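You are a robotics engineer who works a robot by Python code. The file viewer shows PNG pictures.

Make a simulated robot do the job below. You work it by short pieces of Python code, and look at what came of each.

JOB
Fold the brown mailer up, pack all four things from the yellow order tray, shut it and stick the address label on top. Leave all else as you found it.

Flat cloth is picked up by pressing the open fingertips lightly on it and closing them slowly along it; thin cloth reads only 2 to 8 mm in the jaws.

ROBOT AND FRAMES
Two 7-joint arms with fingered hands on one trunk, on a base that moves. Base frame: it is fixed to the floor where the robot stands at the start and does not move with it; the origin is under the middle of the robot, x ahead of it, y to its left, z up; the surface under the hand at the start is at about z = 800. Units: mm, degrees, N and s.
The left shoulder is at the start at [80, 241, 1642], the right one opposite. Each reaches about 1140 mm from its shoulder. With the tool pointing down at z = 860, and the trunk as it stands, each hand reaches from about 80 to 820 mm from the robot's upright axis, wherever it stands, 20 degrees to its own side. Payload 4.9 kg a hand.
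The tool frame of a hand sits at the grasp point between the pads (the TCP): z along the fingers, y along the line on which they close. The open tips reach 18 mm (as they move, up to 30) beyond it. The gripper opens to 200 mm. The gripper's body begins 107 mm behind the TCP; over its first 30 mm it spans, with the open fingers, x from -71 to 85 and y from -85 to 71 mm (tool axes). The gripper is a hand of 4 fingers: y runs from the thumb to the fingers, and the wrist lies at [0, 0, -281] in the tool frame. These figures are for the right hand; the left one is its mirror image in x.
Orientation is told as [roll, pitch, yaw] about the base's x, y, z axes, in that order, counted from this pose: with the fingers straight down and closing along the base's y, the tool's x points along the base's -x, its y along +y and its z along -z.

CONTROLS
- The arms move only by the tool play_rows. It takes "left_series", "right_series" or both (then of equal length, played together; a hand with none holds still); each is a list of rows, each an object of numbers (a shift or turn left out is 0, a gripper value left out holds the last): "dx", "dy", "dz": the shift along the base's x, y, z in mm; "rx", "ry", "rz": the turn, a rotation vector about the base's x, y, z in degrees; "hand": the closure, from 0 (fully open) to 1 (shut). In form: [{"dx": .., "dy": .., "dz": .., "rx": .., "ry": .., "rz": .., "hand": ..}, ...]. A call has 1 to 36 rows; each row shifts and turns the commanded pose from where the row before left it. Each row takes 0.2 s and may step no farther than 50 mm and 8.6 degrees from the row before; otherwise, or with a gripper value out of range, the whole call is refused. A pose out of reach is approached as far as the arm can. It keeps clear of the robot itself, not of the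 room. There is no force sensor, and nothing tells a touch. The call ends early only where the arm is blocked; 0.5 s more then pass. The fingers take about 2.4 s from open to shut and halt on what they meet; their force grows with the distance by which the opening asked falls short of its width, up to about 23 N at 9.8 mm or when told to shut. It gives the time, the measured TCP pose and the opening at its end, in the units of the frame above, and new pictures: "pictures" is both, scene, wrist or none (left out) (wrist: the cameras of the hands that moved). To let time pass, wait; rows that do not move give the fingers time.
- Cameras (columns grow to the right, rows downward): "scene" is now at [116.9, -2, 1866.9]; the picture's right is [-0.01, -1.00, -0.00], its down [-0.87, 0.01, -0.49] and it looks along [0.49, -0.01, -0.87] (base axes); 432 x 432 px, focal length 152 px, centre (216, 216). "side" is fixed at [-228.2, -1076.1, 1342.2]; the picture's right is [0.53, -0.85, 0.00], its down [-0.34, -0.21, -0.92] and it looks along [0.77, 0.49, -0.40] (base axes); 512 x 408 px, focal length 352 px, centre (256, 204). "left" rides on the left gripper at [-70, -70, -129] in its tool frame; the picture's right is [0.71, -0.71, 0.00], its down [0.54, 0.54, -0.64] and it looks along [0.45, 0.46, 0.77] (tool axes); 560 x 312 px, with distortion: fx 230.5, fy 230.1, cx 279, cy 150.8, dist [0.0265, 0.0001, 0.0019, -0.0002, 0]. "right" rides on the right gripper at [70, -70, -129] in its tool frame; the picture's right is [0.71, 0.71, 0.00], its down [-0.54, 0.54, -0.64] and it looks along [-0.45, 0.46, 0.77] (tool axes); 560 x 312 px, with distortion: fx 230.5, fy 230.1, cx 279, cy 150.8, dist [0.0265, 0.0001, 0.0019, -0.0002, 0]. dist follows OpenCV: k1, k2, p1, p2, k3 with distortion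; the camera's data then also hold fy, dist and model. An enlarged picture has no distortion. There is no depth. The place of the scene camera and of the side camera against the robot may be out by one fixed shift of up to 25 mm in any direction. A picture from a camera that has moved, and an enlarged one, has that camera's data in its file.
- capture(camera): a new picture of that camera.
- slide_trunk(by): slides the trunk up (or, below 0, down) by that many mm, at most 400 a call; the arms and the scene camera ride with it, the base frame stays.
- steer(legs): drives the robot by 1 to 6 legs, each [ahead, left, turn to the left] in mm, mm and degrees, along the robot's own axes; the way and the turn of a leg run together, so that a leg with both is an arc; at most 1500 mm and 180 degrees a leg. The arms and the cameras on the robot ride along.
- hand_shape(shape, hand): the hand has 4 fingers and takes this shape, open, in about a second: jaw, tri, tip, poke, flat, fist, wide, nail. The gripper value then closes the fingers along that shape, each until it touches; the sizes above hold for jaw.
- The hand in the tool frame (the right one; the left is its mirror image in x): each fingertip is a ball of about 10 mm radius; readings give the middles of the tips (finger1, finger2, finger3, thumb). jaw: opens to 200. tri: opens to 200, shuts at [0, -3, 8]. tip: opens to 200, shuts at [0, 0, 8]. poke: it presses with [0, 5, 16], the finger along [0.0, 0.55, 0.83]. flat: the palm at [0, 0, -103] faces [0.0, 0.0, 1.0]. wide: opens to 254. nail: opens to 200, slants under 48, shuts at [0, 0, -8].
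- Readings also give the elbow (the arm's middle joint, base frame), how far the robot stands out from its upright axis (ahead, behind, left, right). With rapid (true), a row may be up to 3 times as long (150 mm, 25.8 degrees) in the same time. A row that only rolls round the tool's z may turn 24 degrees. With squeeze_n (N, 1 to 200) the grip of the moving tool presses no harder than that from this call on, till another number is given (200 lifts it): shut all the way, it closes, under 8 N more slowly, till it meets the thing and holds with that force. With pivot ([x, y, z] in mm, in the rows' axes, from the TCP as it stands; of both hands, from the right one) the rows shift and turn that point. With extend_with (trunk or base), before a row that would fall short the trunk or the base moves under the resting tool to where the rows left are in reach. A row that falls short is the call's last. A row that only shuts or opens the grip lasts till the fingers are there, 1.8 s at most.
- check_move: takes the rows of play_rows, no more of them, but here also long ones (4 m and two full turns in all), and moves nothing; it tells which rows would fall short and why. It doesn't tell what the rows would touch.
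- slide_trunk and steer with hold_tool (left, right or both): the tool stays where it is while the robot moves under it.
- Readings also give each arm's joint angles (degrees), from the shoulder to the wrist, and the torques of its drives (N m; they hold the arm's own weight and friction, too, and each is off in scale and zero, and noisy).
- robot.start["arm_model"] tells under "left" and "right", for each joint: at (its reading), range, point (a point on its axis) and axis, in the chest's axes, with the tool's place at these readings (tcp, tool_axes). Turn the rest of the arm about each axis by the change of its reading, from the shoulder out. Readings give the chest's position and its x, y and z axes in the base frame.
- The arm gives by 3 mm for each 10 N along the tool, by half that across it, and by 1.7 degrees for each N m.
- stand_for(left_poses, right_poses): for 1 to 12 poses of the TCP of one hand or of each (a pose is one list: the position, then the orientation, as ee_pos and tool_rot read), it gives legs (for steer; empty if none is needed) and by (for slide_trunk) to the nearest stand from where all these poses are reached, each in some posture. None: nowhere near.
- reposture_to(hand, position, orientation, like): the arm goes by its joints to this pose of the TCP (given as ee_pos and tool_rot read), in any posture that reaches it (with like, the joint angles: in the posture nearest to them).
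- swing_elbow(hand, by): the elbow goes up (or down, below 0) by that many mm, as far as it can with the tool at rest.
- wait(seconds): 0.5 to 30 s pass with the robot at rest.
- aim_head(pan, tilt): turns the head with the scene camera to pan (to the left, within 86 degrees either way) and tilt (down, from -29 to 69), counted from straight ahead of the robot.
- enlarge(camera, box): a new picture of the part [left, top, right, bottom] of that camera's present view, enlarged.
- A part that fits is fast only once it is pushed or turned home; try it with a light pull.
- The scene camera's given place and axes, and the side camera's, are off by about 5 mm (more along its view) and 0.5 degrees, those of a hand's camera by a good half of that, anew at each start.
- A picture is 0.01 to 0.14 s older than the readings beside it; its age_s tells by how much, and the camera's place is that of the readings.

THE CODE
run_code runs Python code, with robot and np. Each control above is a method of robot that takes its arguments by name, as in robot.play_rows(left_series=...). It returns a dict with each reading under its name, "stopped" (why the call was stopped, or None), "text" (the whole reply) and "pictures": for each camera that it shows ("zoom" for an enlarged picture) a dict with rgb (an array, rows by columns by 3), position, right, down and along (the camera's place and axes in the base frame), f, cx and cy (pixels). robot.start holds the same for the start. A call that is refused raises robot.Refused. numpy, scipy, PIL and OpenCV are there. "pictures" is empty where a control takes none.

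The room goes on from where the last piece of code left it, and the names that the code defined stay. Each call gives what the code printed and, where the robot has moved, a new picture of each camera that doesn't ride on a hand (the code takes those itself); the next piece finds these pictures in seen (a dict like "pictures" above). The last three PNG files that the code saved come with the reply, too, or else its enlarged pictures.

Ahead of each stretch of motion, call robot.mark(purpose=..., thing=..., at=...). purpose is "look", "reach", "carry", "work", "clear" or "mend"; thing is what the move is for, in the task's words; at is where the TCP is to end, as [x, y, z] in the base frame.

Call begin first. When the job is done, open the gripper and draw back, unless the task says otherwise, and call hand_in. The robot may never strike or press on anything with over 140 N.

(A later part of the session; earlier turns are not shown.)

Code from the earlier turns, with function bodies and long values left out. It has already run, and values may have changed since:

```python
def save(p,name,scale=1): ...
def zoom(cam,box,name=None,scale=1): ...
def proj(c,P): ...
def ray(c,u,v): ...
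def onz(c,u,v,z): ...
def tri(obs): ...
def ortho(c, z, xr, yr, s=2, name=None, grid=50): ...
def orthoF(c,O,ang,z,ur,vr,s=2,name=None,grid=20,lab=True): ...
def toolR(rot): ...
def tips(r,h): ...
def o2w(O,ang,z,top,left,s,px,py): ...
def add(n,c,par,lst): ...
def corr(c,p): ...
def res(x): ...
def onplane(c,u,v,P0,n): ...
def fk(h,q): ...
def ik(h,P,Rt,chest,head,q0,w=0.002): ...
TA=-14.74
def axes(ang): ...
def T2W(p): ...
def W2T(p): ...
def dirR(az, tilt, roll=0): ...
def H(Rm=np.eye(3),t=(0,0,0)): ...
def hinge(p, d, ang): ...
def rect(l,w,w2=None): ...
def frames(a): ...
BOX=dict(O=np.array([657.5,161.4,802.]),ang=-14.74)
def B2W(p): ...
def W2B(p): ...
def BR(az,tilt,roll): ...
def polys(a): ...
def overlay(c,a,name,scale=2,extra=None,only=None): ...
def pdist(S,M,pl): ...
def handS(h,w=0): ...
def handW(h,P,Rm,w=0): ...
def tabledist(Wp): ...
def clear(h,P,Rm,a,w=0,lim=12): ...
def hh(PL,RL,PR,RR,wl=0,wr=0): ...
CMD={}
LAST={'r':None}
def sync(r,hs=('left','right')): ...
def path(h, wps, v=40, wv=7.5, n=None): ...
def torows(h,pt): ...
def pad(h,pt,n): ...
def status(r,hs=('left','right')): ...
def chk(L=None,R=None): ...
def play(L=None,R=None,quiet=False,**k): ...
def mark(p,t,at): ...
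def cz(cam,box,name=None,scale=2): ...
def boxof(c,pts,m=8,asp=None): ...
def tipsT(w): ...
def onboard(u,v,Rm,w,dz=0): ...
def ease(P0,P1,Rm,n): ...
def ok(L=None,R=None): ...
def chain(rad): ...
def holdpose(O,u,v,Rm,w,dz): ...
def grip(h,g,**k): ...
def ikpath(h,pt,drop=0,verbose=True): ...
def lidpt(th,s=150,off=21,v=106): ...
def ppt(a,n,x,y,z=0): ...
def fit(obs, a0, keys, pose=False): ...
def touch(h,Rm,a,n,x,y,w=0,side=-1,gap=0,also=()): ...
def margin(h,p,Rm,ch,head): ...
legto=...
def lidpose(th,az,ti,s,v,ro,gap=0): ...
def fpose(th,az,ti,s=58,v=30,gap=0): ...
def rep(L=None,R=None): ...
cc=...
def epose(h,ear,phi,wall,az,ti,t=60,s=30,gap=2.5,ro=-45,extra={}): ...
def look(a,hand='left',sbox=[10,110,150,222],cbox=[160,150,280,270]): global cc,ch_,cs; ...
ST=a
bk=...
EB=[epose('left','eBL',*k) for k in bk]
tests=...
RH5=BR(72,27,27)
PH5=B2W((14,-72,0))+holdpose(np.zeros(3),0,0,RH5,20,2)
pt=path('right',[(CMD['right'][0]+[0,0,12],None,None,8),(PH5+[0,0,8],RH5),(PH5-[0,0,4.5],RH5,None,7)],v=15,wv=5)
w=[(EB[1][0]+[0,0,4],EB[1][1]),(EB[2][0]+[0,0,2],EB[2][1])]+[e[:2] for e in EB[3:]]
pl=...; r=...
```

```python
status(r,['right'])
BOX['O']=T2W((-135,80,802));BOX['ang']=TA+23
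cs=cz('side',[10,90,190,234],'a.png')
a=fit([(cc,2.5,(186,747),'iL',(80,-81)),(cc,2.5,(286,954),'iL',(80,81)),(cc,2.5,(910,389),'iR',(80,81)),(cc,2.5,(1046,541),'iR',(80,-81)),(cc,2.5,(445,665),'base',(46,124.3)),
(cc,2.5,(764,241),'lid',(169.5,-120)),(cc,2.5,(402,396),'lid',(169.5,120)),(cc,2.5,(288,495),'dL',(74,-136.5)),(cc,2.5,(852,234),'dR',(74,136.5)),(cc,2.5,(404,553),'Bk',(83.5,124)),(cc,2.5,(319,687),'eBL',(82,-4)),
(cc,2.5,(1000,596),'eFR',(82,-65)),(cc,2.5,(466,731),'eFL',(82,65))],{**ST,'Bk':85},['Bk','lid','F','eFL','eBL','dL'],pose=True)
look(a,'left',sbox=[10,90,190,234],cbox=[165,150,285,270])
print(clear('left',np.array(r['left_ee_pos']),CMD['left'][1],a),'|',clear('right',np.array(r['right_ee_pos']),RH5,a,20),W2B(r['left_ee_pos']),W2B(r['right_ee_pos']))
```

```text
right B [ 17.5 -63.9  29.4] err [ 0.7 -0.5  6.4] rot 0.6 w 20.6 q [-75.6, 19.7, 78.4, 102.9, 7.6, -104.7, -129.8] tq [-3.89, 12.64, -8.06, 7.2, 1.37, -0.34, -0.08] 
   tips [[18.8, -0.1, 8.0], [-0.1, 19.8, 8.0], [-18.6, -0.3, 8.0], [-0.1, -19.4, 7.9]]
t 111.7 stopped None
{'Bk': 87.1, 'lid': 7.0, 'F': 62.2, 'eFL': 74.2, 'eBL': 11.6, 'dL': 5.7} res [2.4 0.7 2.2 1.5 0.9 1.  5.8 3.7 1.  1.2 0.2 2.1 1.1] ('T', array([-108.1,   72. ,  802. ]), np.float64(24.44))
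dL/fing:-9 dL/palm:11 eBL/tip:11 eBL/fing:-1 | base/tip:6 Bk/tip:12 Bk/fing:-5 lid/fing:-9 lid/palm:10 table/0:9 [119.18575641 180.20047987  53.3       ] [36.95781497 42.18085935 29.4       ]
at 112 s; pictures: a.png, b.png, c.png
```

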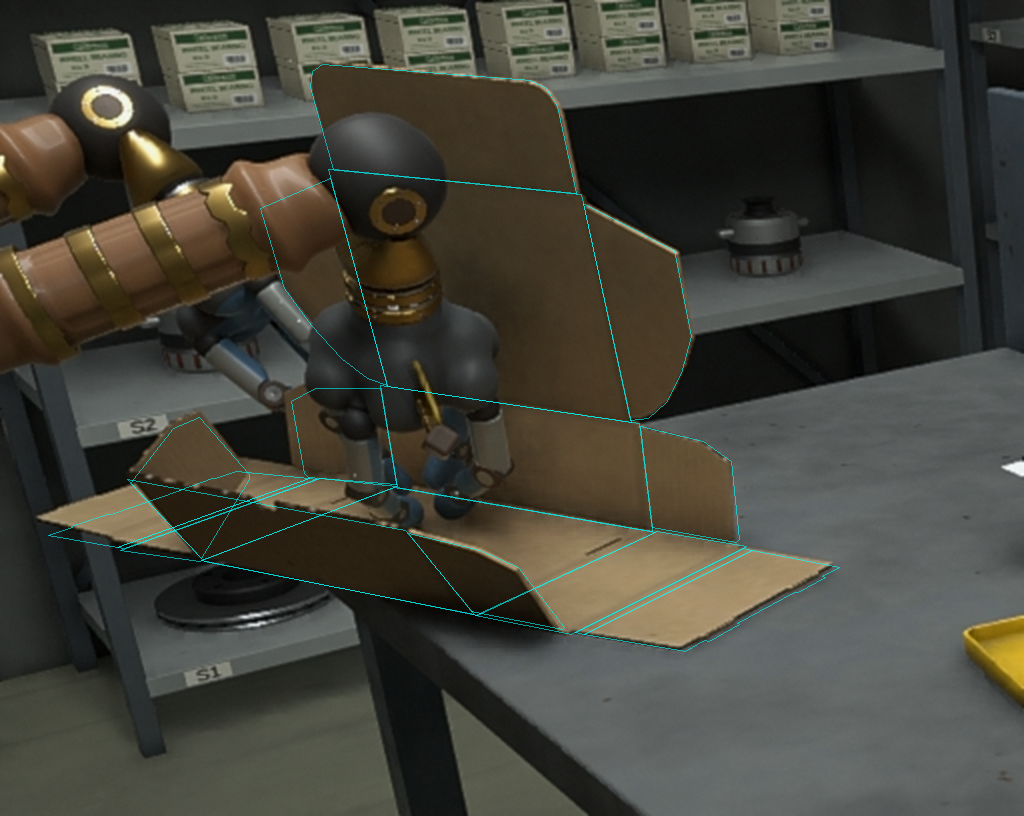

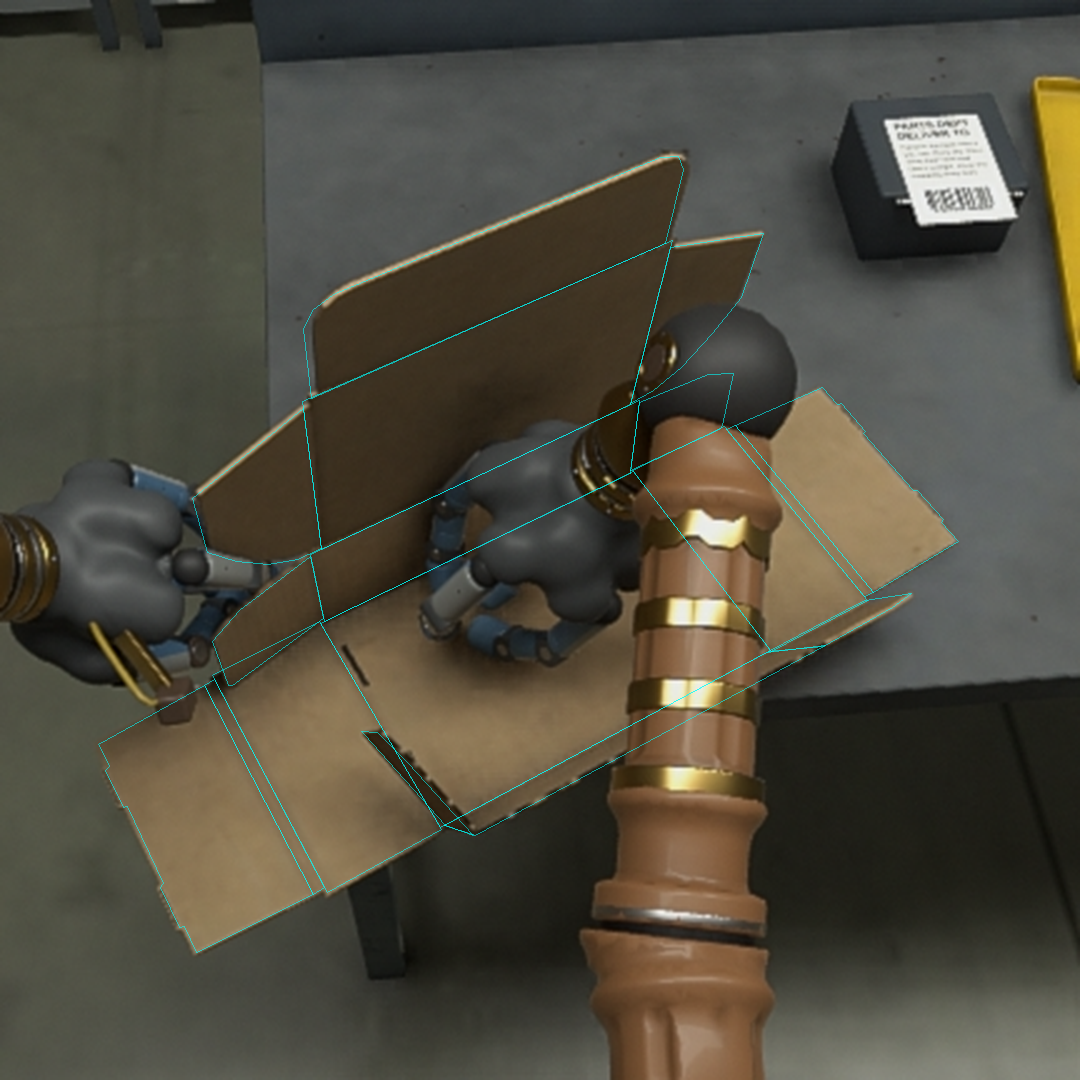

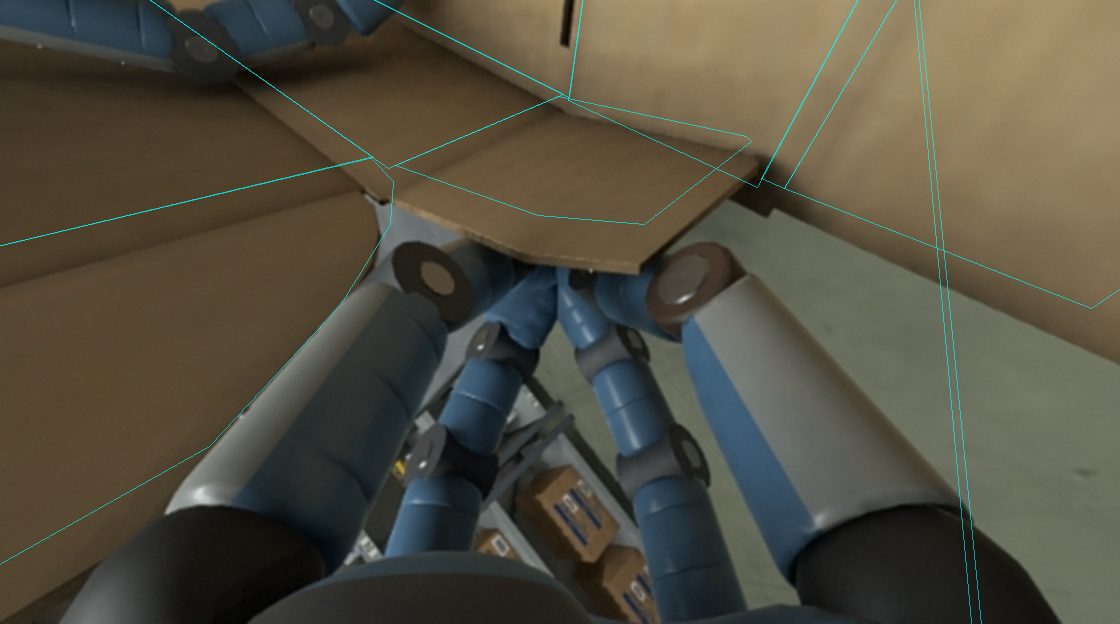

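```python
ST={**a,'Bk':65,'lid':12,'eBL':5,'sL':-1}
bk=[(8,76,-96,76,60,52,4),(35,88,-94,74,64,50,2.5),(62,86,-90,72,66,48,2.5),(88,74,-84,64,64,38,2.5),(118,60,-76,52,62,26,2.5),(148,48,-66,42,64,20,2.5)]
EB=[epose('left','eBL',*k) for k in bk]
RH6=BR(55,27,10);PH6=B2W((10,-62,0))+holdpose(np.zeros(3),0,0,RH6,20,2)
print(clear('right',PH6,RH6,{**ST,'Bk':90,'F':80},20,lim=25))
for k,(p,Rm,a) in zip(bk,EB):
    print(k[0],W2B(p).round(),clear('left',p,Rm,a,lim=14),hh(p,Rm,PH6,RH6,0,20).round(),'| dL:',[round(float((pdist(W2B(handW('left',p,Rm)[:,:3]),*frames({**a,'Bk':t})['dL'])-handS('left')[:,3]).min())) for t in (55,65,75,85,92)])
pl=path('left',[(B2W((132,208,54)),BR(-88,56,-133),None,15),(EB[0][0]+axes(BOX['ang'])@np.array([8,8,0]),EB[0][1])],v=20,wv=6)
pt=path('right',[(CMD['right'][0]+[0,0,16]+axes(BOX['ang'])@np.array([-12,-4,0]),None,None,8),(PH6+[0,0,12],RH6),(PH6-[0,0,5],RH6,None,7)],v=22,wv=5)
for p,q,g in pl: print(W2B(p).round(),clear('left',p,q,{**ST,'Bk':80},lim=10))
print(len(pt),rep(L=pl+path('left',[e[:2] for e in EB],v=18)[4:],R=pt))
```

```text
base/tip:4 base/fing:16 F/fing:24 Bk/fing:9 lid/fing:7 lid/palm:17 dR/palm:20 eFR/cam:19 table/0:7
8 [132. 193.  41.] eBL/tip:12 eBL/fing:4 iL/fing:10 219.0 | dL: [34, 41, 44, 50, 55]
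35 [ 74. 196.  49.] eBL/tip:3 eBL/fing:3 iL/fing:14 193.0 | dL: [45, 39, 39, 39, 41]
62 [ 44. 182.  50.] eBL/tip:3 eBL/fing:8 171.0 | dL: [60, 45, 34, 29, 28]
88 [ 36. 156.  52.] eBL/tip:3 eBL/fing:12 143.0 | dL: [58, 40, 22, 6, 1]
118 [ 42. 121.  54.] eBL/tip:3 eBL/fing:11 eFL/fing:9 106.0 | dL: [54, 36, 17, -3, -13]
148 [59. 87. 50.] eBL/tip:3 eBL/fing:12 eFL/fing:13 68.0 | dL: [42, 25, 7, -16, -19]
[125. 191.  53.] dL/fing:6 eBL/tip:3 eBL/fing:-3
[129. 203.  54.] eBL/tip:8 eBL/fing:4
[132. 208.  54.] eBL/fing:9
[134. 208.  53.] 
[136. 207.  50.] 
[138. 205.  46.] 
[140. 201.  41.] 
10 every row is in reach
at 112 s; pictures: scene, side
```

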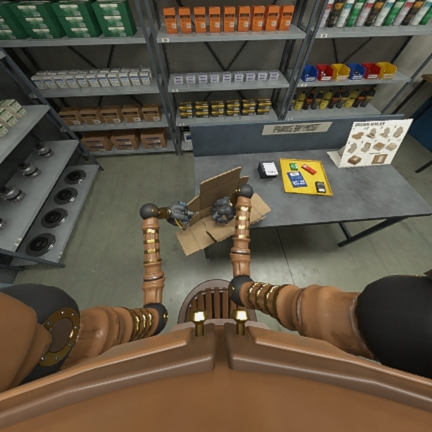

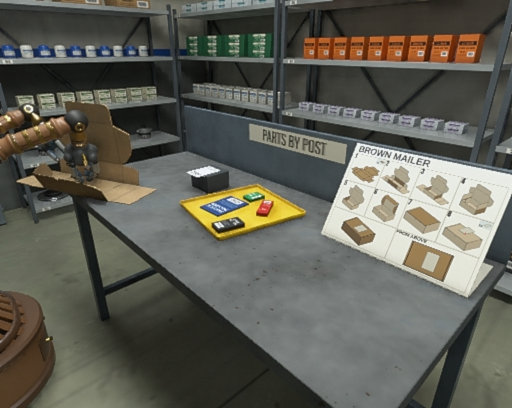

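```python
mark('mend','brown mailer',pl[-1][0])
r=play(L=pl,R=pt)
look({**ST,'Bk':72},'left',sbox=[10,90,190,234],cbox=[165,150,285,270])
```

```text
left B [141.3 201.1  41.1] err [ 1.6 -0.2  0.3] rot 0.2 w 0.3 q [17.0, 0.1, 7.7, 86.6, 75.7, -91.4, -48.8] tq [1.51, 10.09, 0.68, 10.03, 2.5, 0.2, 0.33] 
   tips [[-9.3, 0.3, 9.7], [0.2, 9.8, 9.4], [10.4, 0.4, 8.9], [-0.1, -9.3, 8.9]]
right B [ 15.3 -53.8  26. ] err [0.1 0.8 3.5] rot 0.3 w 20.2 q [-60.2, 21.3, 75.0, 100.0, 6.5, -108.9, -139.8] tq [-0.66, 14.09, -7.81, 11.04, 0.99, -0.08, -0.17] 
   tips [[18.8, -0.1, 8.0], [-0.1, 19.8, 8.0], [-19.3, -0.2, 9.2], [-0.1, -19.4, 7.9]]
t 114.8 stopped None
at 115 s; pictures: scene, side, a.png, b.png, c.png
```

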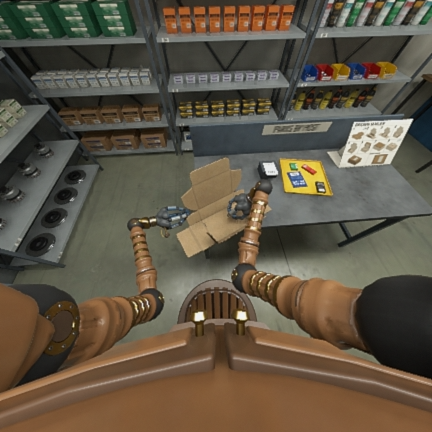

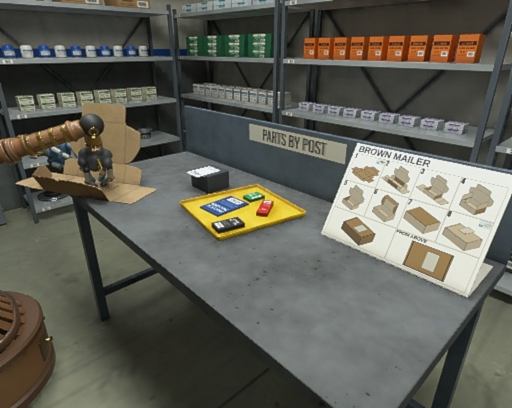

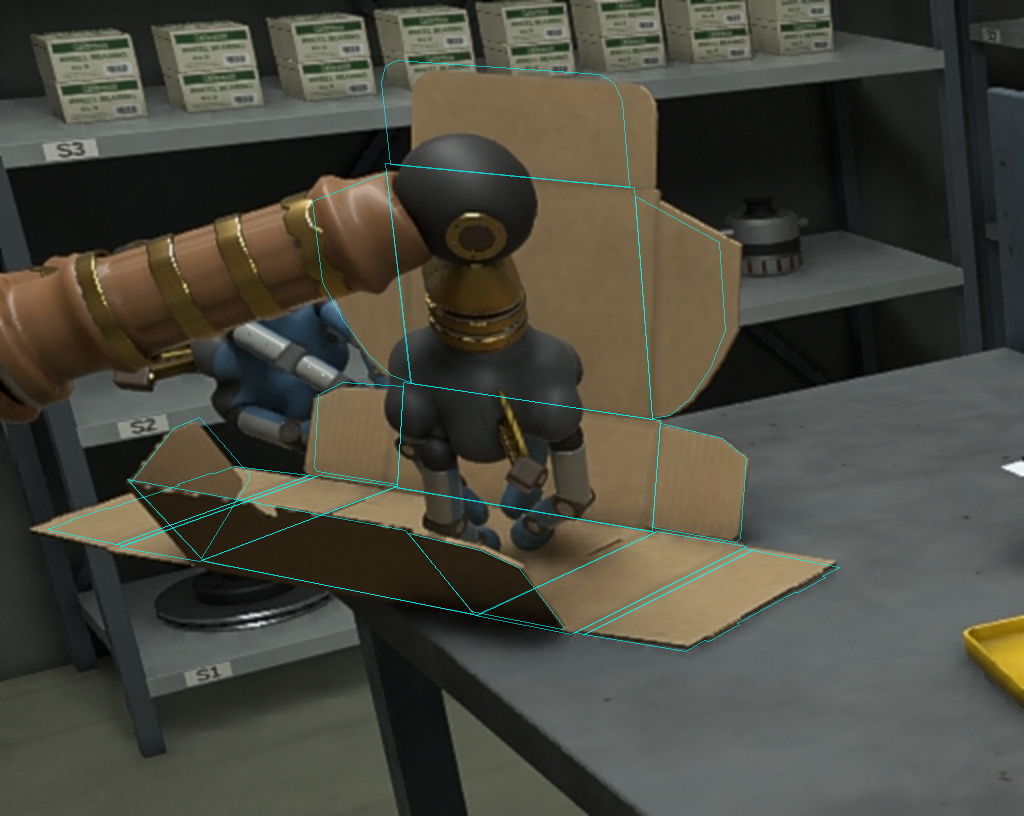

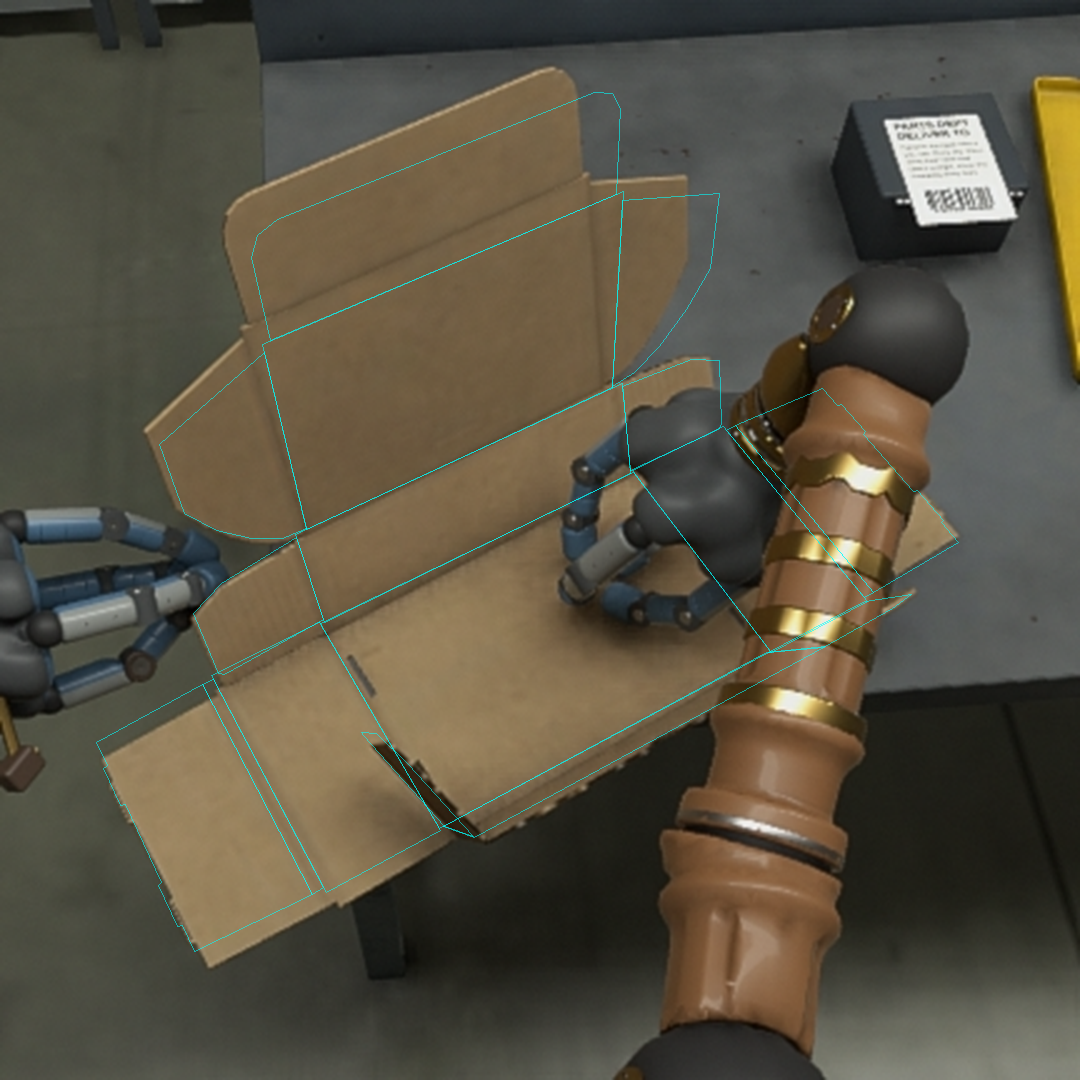

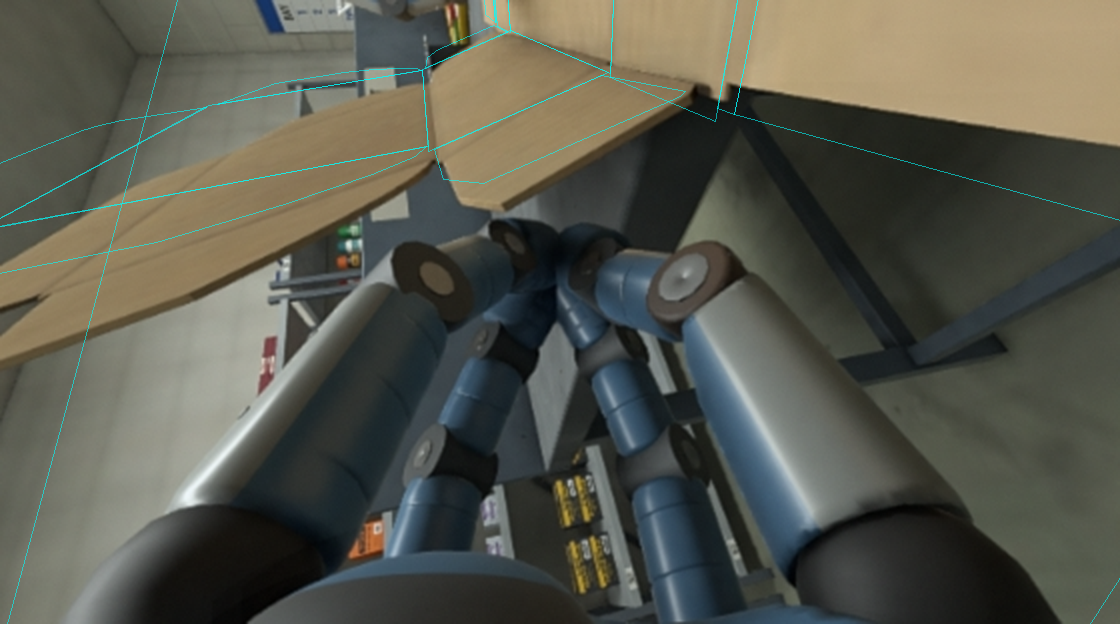

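```python
a=fit([(cc,2.5,(102,759),'iL',(80,-81)),(cc,2.5,(209,967),'iL',(80,81)),(cc,2.5,(959,537),'iR',(80,-81)),(cc,2.5,(362,675),'base',(46,124.3)),(cs,2,(832,563),'iR',(80,81)),(cs,2,(688,647),'iR',(80,-81)),(cs,2,(31,529),'iL',(80,81)),(cs,2,(604,547),'base',(46,-124.3)),
(cc,2.5,(586,173),'lid',(169.5,-120)),(cc,2.5,(243,327),'lid',(169.5,120)),(cc,2.5,(145,431),'dL',(74,-136.5)),(cc,2.5,(686,177),'dR',(74,136.5)),(cs,2,(659,190),'lid',(169.5,-120)),(cs,2,(748,459),'eBR',(82,65)),(cs,2,(312,398),'eBL',(82,-65)),(cs,2,(524,567),'eFR',(82,-65)),(cc,2.5,(378,743),'eFL',(82,65))],{**ST,'Bk':66},['Bk','lid','F','eFL','eBL','dL','sL'],pose=True)
ST=a
EB=[epose('left','eBL',*k) for k in bk]
pl=path('left',[e[:2] for e in EB[:4]],v=16)
pt=path('right',[(CMD['right'][0]-[0,0,1.5],None)])
mark('work','brown mailer',EB[-1][0])
if ok(L=pl,R=pt):
    r=play(L=pl,R=pt)
    look(EB[3][2],'left',sbox=[10,90,190,234],cbox=[165,150,285,270])
```

```text
{'Bk': 66.4, 'lid': 8.6, 'F': 65.4, 'eFL': 72.3, 'eBL': 3.6, 'dL': 6.2, 'sL': 0.7} res [1.7 2.1 1.5 1.8 4.7 2.9 1.7 2.4 1.6 2.3 1.1 1.3 1.1 0.3 0.1 1.5 1.2] ('T', array([-113.9,   69.5,  802. ]), np.float64(25.99))
left B [ 35.6 153.6  50.8] err [-0.8 -1.9 -1.6] rot 0.3 w 0.3 q [13.1, -21.3, -3.0, 114.9, 59.1, -69.0, -29.9] tq [0.69, 2.65, -1.72, 10.59, 2.32, 0.62, 0.35] 
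   tips [[-9.3, 0.3, 9.7], [0.2, 9.8, 9.4], [10.1, 0.1, 9.4], [-0.1, -9.3, 8.9]]
right B [ 18.5 -55.5  26.2] err [-1.5 -0.1  5.2] rot 0.5 w 19.7 q [-60.0, 21.2, 74.8, 99.9, 6.3, -108.8, -139.8] tq [-1.27, 13.86, -7.52, 9.41, 0.92, 0.39, -0.16] 
   tips [[18.8, -0.1, 8.0], [-0.1, 19.8, 8.0], [-19.3, -0.2, 9.2], [-0.1, -19.4, 7.9]]
t 117.1 stopped None
at 117 s; pictures: scene, side, a.png, b.png, c.png
```

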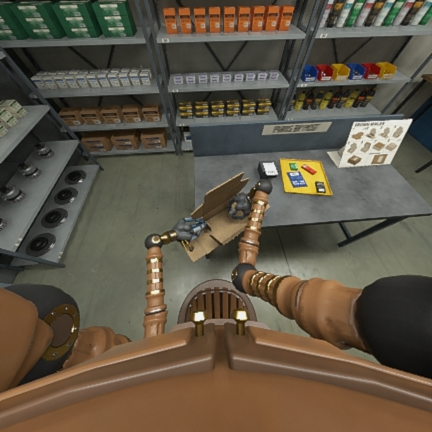

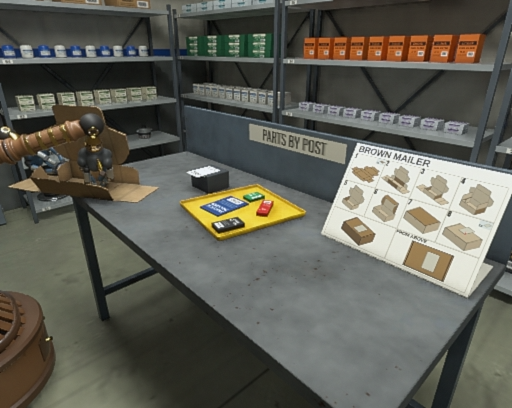

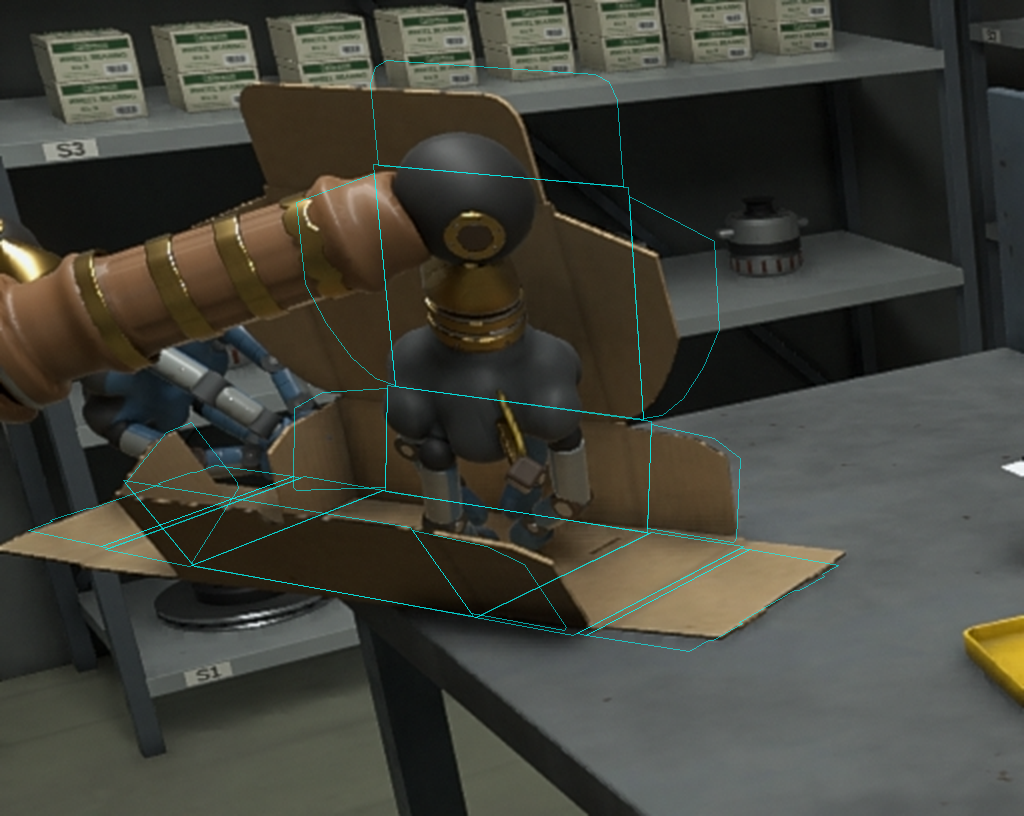

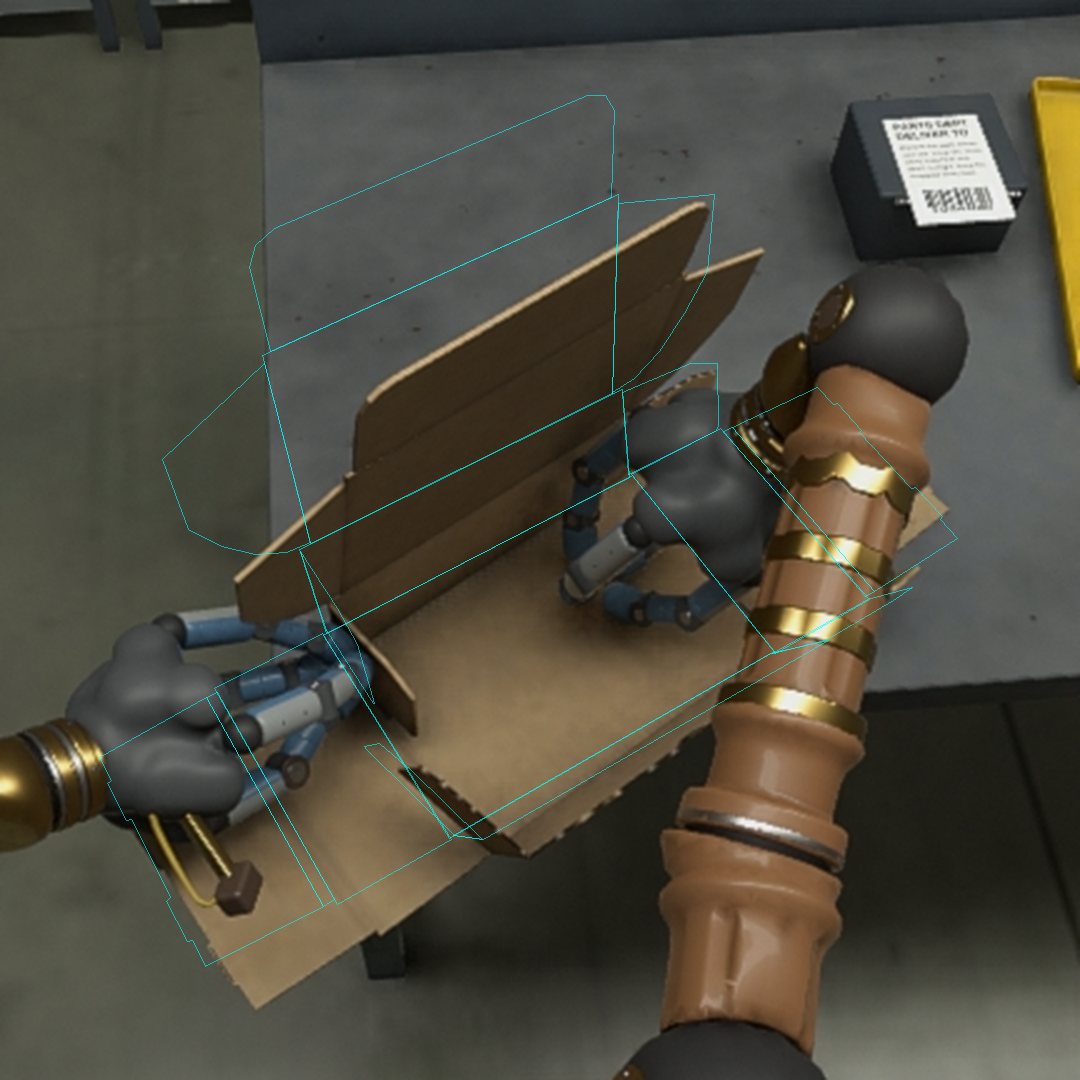

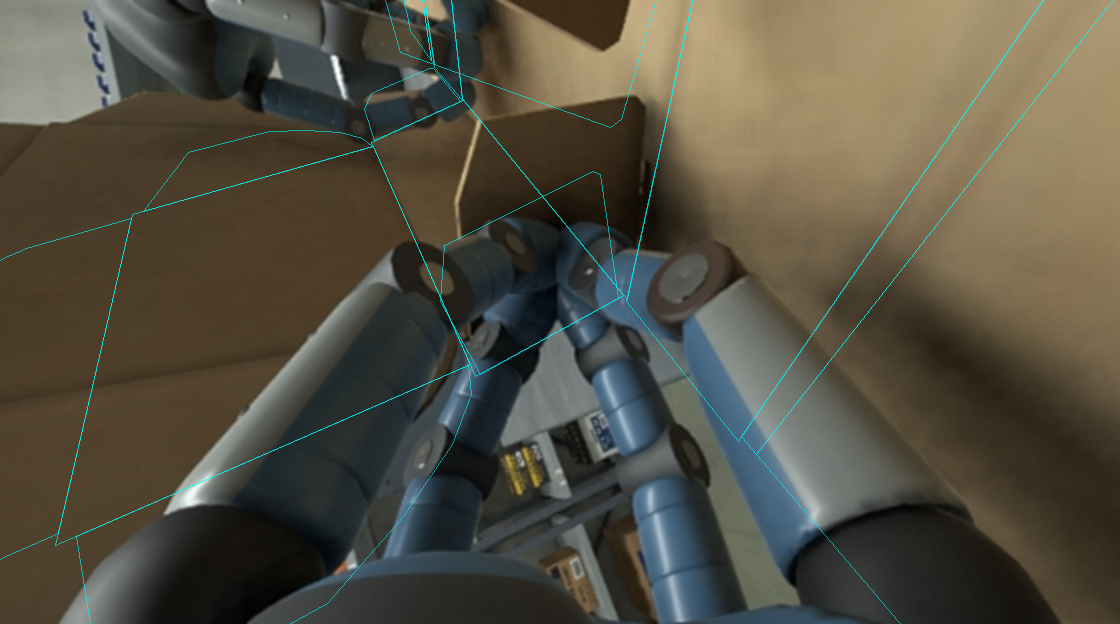

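```python
a=fit([(cc,2.5,(257,1009),'iL',(80,81)),(cc,2.5,(949,509),'iR',(80,-81)),(cs,2,(845,552),'iR',(80,81)),(cs,2,(722,635),'iR',(80,-81)),(cs,2,(0,549),'iL',(80,81)),(cs,2,(604,546),'base',(46,-124.3)),(cc,2.5,(378,934),'sL',(83,88)),
(cc,2.5,(688,277),'lid',(169.5,-120)),(cc,2.5,(348,478),'lid',(169.5,120)),(cc,2.5,(236,580),'dL',(74,-136.5)),(cc,2.5,(762,250),'dR',(74,136.5)),(cs,2,(552,208),'lid',(169.5,-120)),(cs,2,(659,253),'dR',(74,136.5)),(cs,2,(729,457),'eBR',(82,65)),(cs,2,(553,564),'eFR',(82,-65)),(cc,2.5,(409,768),'eFL',(82,65)),(cc,2.5,(413,701),'eBL',(82,-65)),(cc,2.5,(416,733),'eBL',(82,-5)),(ch_,2,(482,117),'eBL',(82,-65,-3)),(ch_,2,(639,97),'eBL',(82,-6,-3))],{**ST,'Bk':90,'eBL':85},['Bk','lid','F','eFL','eBL','dL','sL'],pose=True)
PLm=np.array(r['left_ee_pos']);print(W2B(PLm),clear('left',PLm,CMD['left'][1],a,lim=20),'|',clear('right',np.array(r['right_ee_pos']),RH6,a,20),W2B(r['right_ee_pos']))
overlay(ch_,a,'c.png',2);overlay(cc,a,'b.png',2.5)
```

```text
{'Bk': 90.2, 'lid': 11.2, 'F': 63.6, 'eFL': 71.7, 'eBL': 96.0, 'dL': 4.6, 'sL': -0.0} res [3.9 1.8 3.5 3.7 3.1 3.2 1.9 1.7 2.  1.8 2.1 2.3 2.5 0.2 1.8 1.2 3.5 2.4
 2.9 4.4] ('T', array([-118.6,   63.6,  802. ]), np.float64(31.54))
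[ 57.41740462 152.02826383  50.8       ] Bk/tip:13 Bk/fing:14 dL/tip:13 dL/fing:2 eBL/tip:4 eBL/fing:14 | base/tip:3 Bk/fing:5 lid/fing:4 table/0:6 [ 20.14691695 -54.41172927  26.2       ]
at 117 s; pictures: c.png, b.png
```

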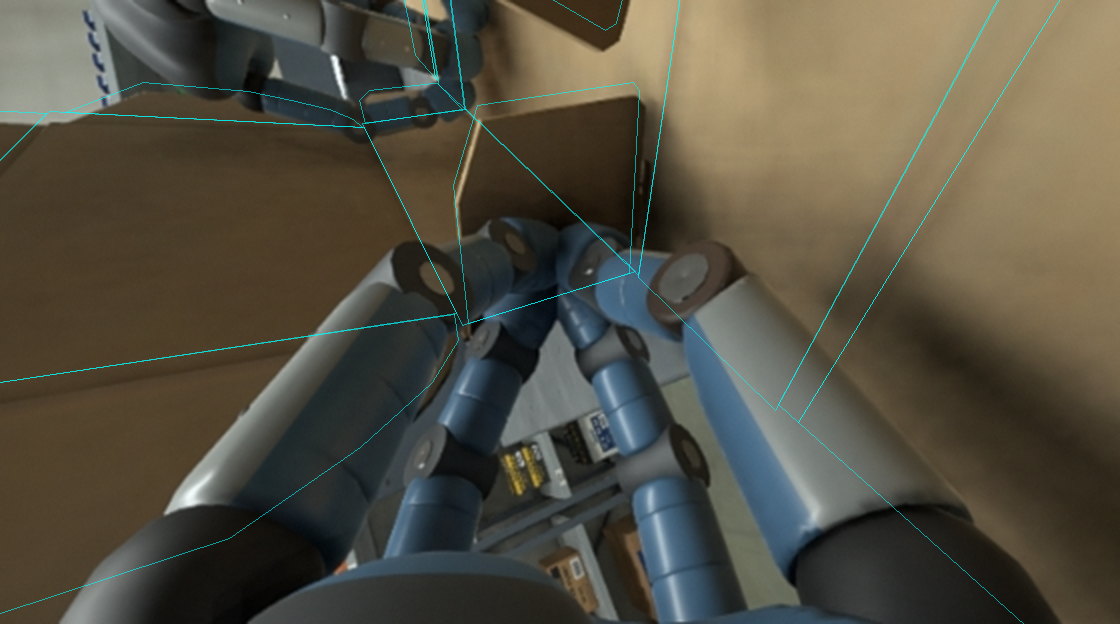

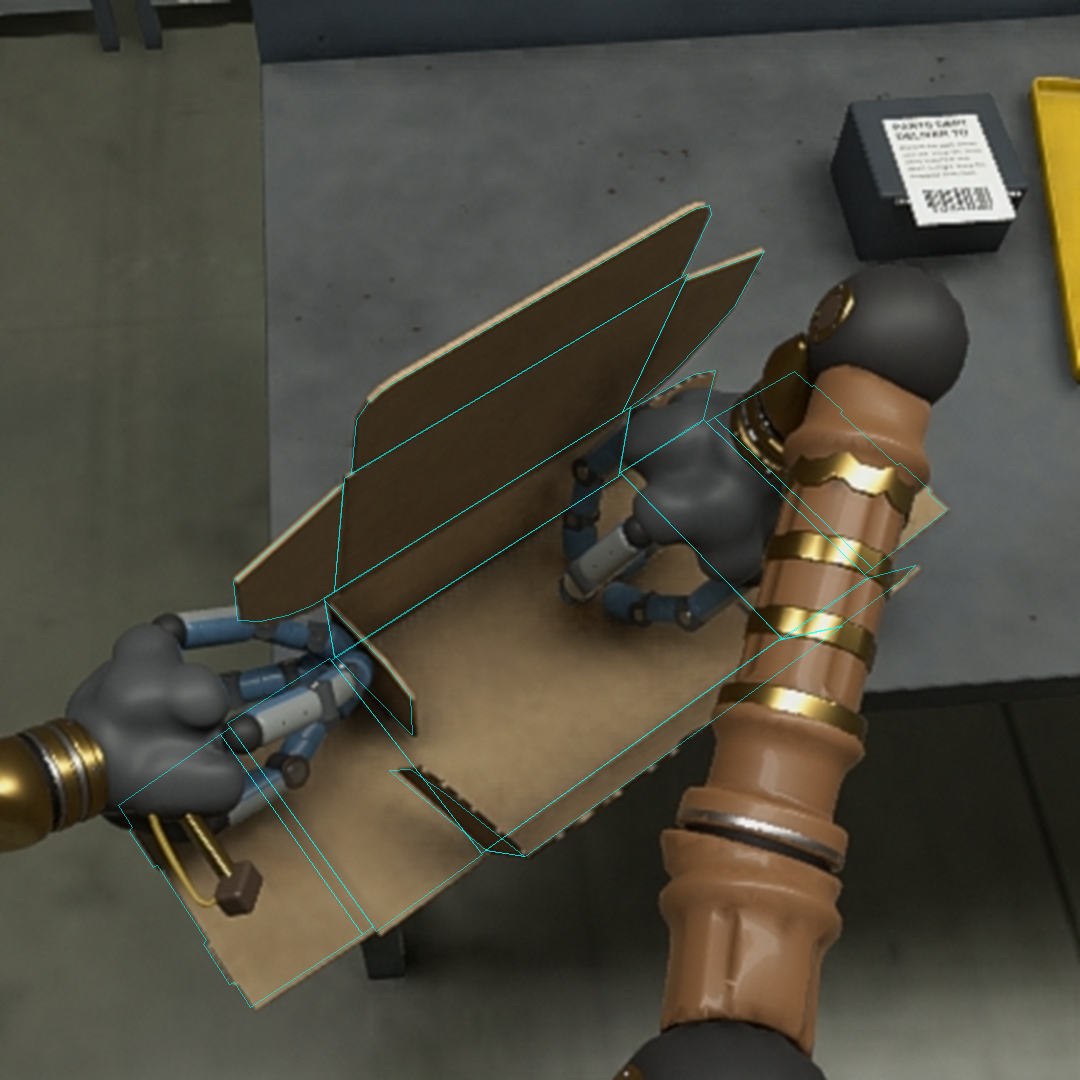

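```python
ST={**a}
bk2=[(98,88,-74,60,64,44,2.5),(120,76,-62,52,66,32,2.5),(149,56,-52,44,66,22,2.5)]
EB2=[epose('left','eBL',*k) for k in bk2]
for k,(p,Rm,a) in zip(bk2,EB2):
    print(k[0],W2B(p).round(),clear('left',p,Rm,a,lim=14),hh(p,Rm,*CMD['right'],0,20).round(),'| dL:',[round(float((pdist(W2B(handW('left',p,Rm)[:,:3]),*frames({**a,'Bk':t})['dL'])-handS('left')[:,3]).min())) for t in (55,65,75,85,92)])
pl=path('left',[e[:2] for e in EB2],v=14,wv=5)
print([round(float((pdist(W2B(handW('left',p,Rm)[:,:3]),*frames(ST)['dL'])-handS('left')[:,3]).min())) for p,Rm,g in pl],rep(L=pl))
```

```text
98 [ 21. 144.  45.] eBL/tip:3 eBL/fing:10 eFL/tip:10 eFL/fing:2 123.0 | dL: [75, 58, 41, 23, 10]
120 [ 27. 116.  46.] eBL/tip:3 eBL/fing:11 eFL/fing:-14 90.0 | dL: [71, 55, 38, 20, 6]
149 [53. 84. 48.] eBL/tip:3 eBL/fing:13 eFL/fing:0 eFL/palm:-0 54.0 | dL: [51, 34, 16, 0, -13]
[1, 5, 11, 13, 13, 11, 9, 4, -4, -9] every row is in reach
at 117 s; pictures: scene, side
```

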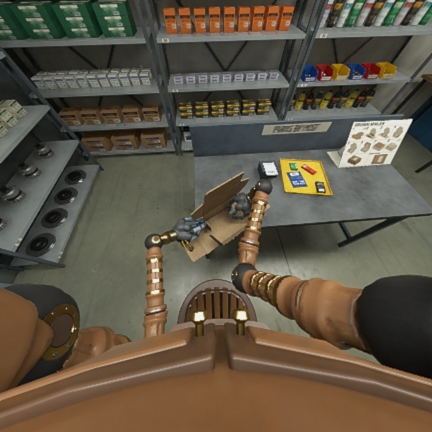

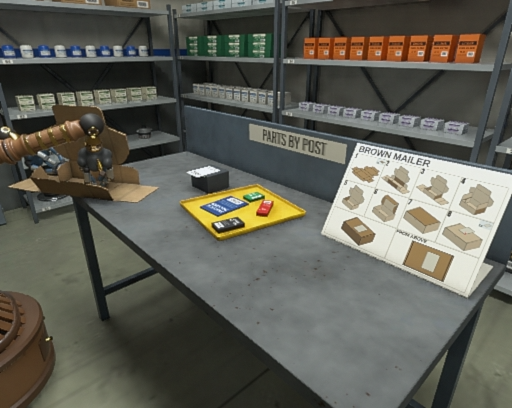

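```python
def pcl(h,p,Rm,a,n,w=0):
    S=handW(h,p,Rm,w);return float((pdist(W2B(S[:,:3]),*frames(a)[n])-S[:,3]).min())
for phi,th,thr,t,s in [(98,88,(80,90),62,46),(120,76,(70,88),64,34),(149,56,(50,72),66,22)]:
    best=[]
    for az in(-88,-80,-72,-64):
      for ti in(35,45,55,65):
        for ro in(-70,-58,-45,-32,-20):
            p,Rm,a=epose('left','eBL',phi,th,az,ti,t,s,2.5,ro)
            m=min([pcl('left',p,Rm,a,n) for n in('eFL','sL')]+[pcl('left',p,Rm,{**a,'Bk':x},'dL') for x in thr])
            best.append((round(m),az,ti,ro))
    print(phi,sorted(best)[::-1][:8])
```

```text
98 [(10, -88, 65, -58), (9, -72, 45, -58), (7, -64, 35, -58), (7, -80, 65, -45), (7, -88, 65, -70), (6, -80, 55, -58), (6, -88, 65, -45), (6, -88, 55, -70)]
120 [(7, -80, 65, -58), (5, -80, 55, -58), (5, -88, 65, -58), (4, -80, 55, -70), (3, -64, 35, -70), (3, -72, 55, -70), (3, -72, 45, -70), (3, -88, 65, -70)]
149 [(19, -64, 35, -70), (17, -72, 35, -45), (16, -72, 45, -70), (16, -72, 35, -58), (15, -64, 35, -58), (14, -72, 45, -58), (13, -64, 35, -45), (13, -80, 65, -58)]
at 117 s; pictures: none, as the robot has not moved
```

```python
bk2=[(98,88,-82,62,61,46,2.5,-56),(120,76,-79,58,63,34,2.5,-58),(149,56,-72,44,66,22,2.5,-62)]
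EB2=[epose('left','eBL',*k) for k in bk2]
for k,(p,Rm,a) in zip(bk2,EB2): print(k[0],W2B(p).round(),clear('left',p,Rm,a,lim=14),hh(p,Rm,*CMD['right'],0,20).round())
pl=path('left',[e[:2] for e in EB2],v=13,wv=5)
mark('work','brown mailer',pl[-1][0])
if ok(L=pl):
    r=play(L=pl)
    look(EB2[-1][2],'right',sbox=[10,90,190,234],cbox=[165,150,285,270])
```

```text
98 [ 24. 144.  47.] eBL/tip:3 eBL/fing:11 eFL/fing:9 125.0
120 [ 29. 119.  48.] eBL/tip:3 eBL/fing:9 eFL/fing:6 100.0
149 [53. 84. 48.] eBL/tip:3 eBL/fing:10 64.0
left B [52.9 84.2 47. ] err [-0.1  0.  -0.6] rot 0.2 w 0.3 q [10.7, -16.8, -22.3, 120.6, 13.9, -65.7, -1.2] tq [1.91, 3.76, -1.11, 10.49, 0.76, 1.25, 0.32] 
   tips [[-9.3, 0.3, 9.7], [0.2, 9.8, 9.4], [9.9, 1.2, 9.3], [-0.1, -9.3, 8.9]]
t 119.9 stopped None
at 120 s; pictures: scene, side, a.png, b.png, c.png
```

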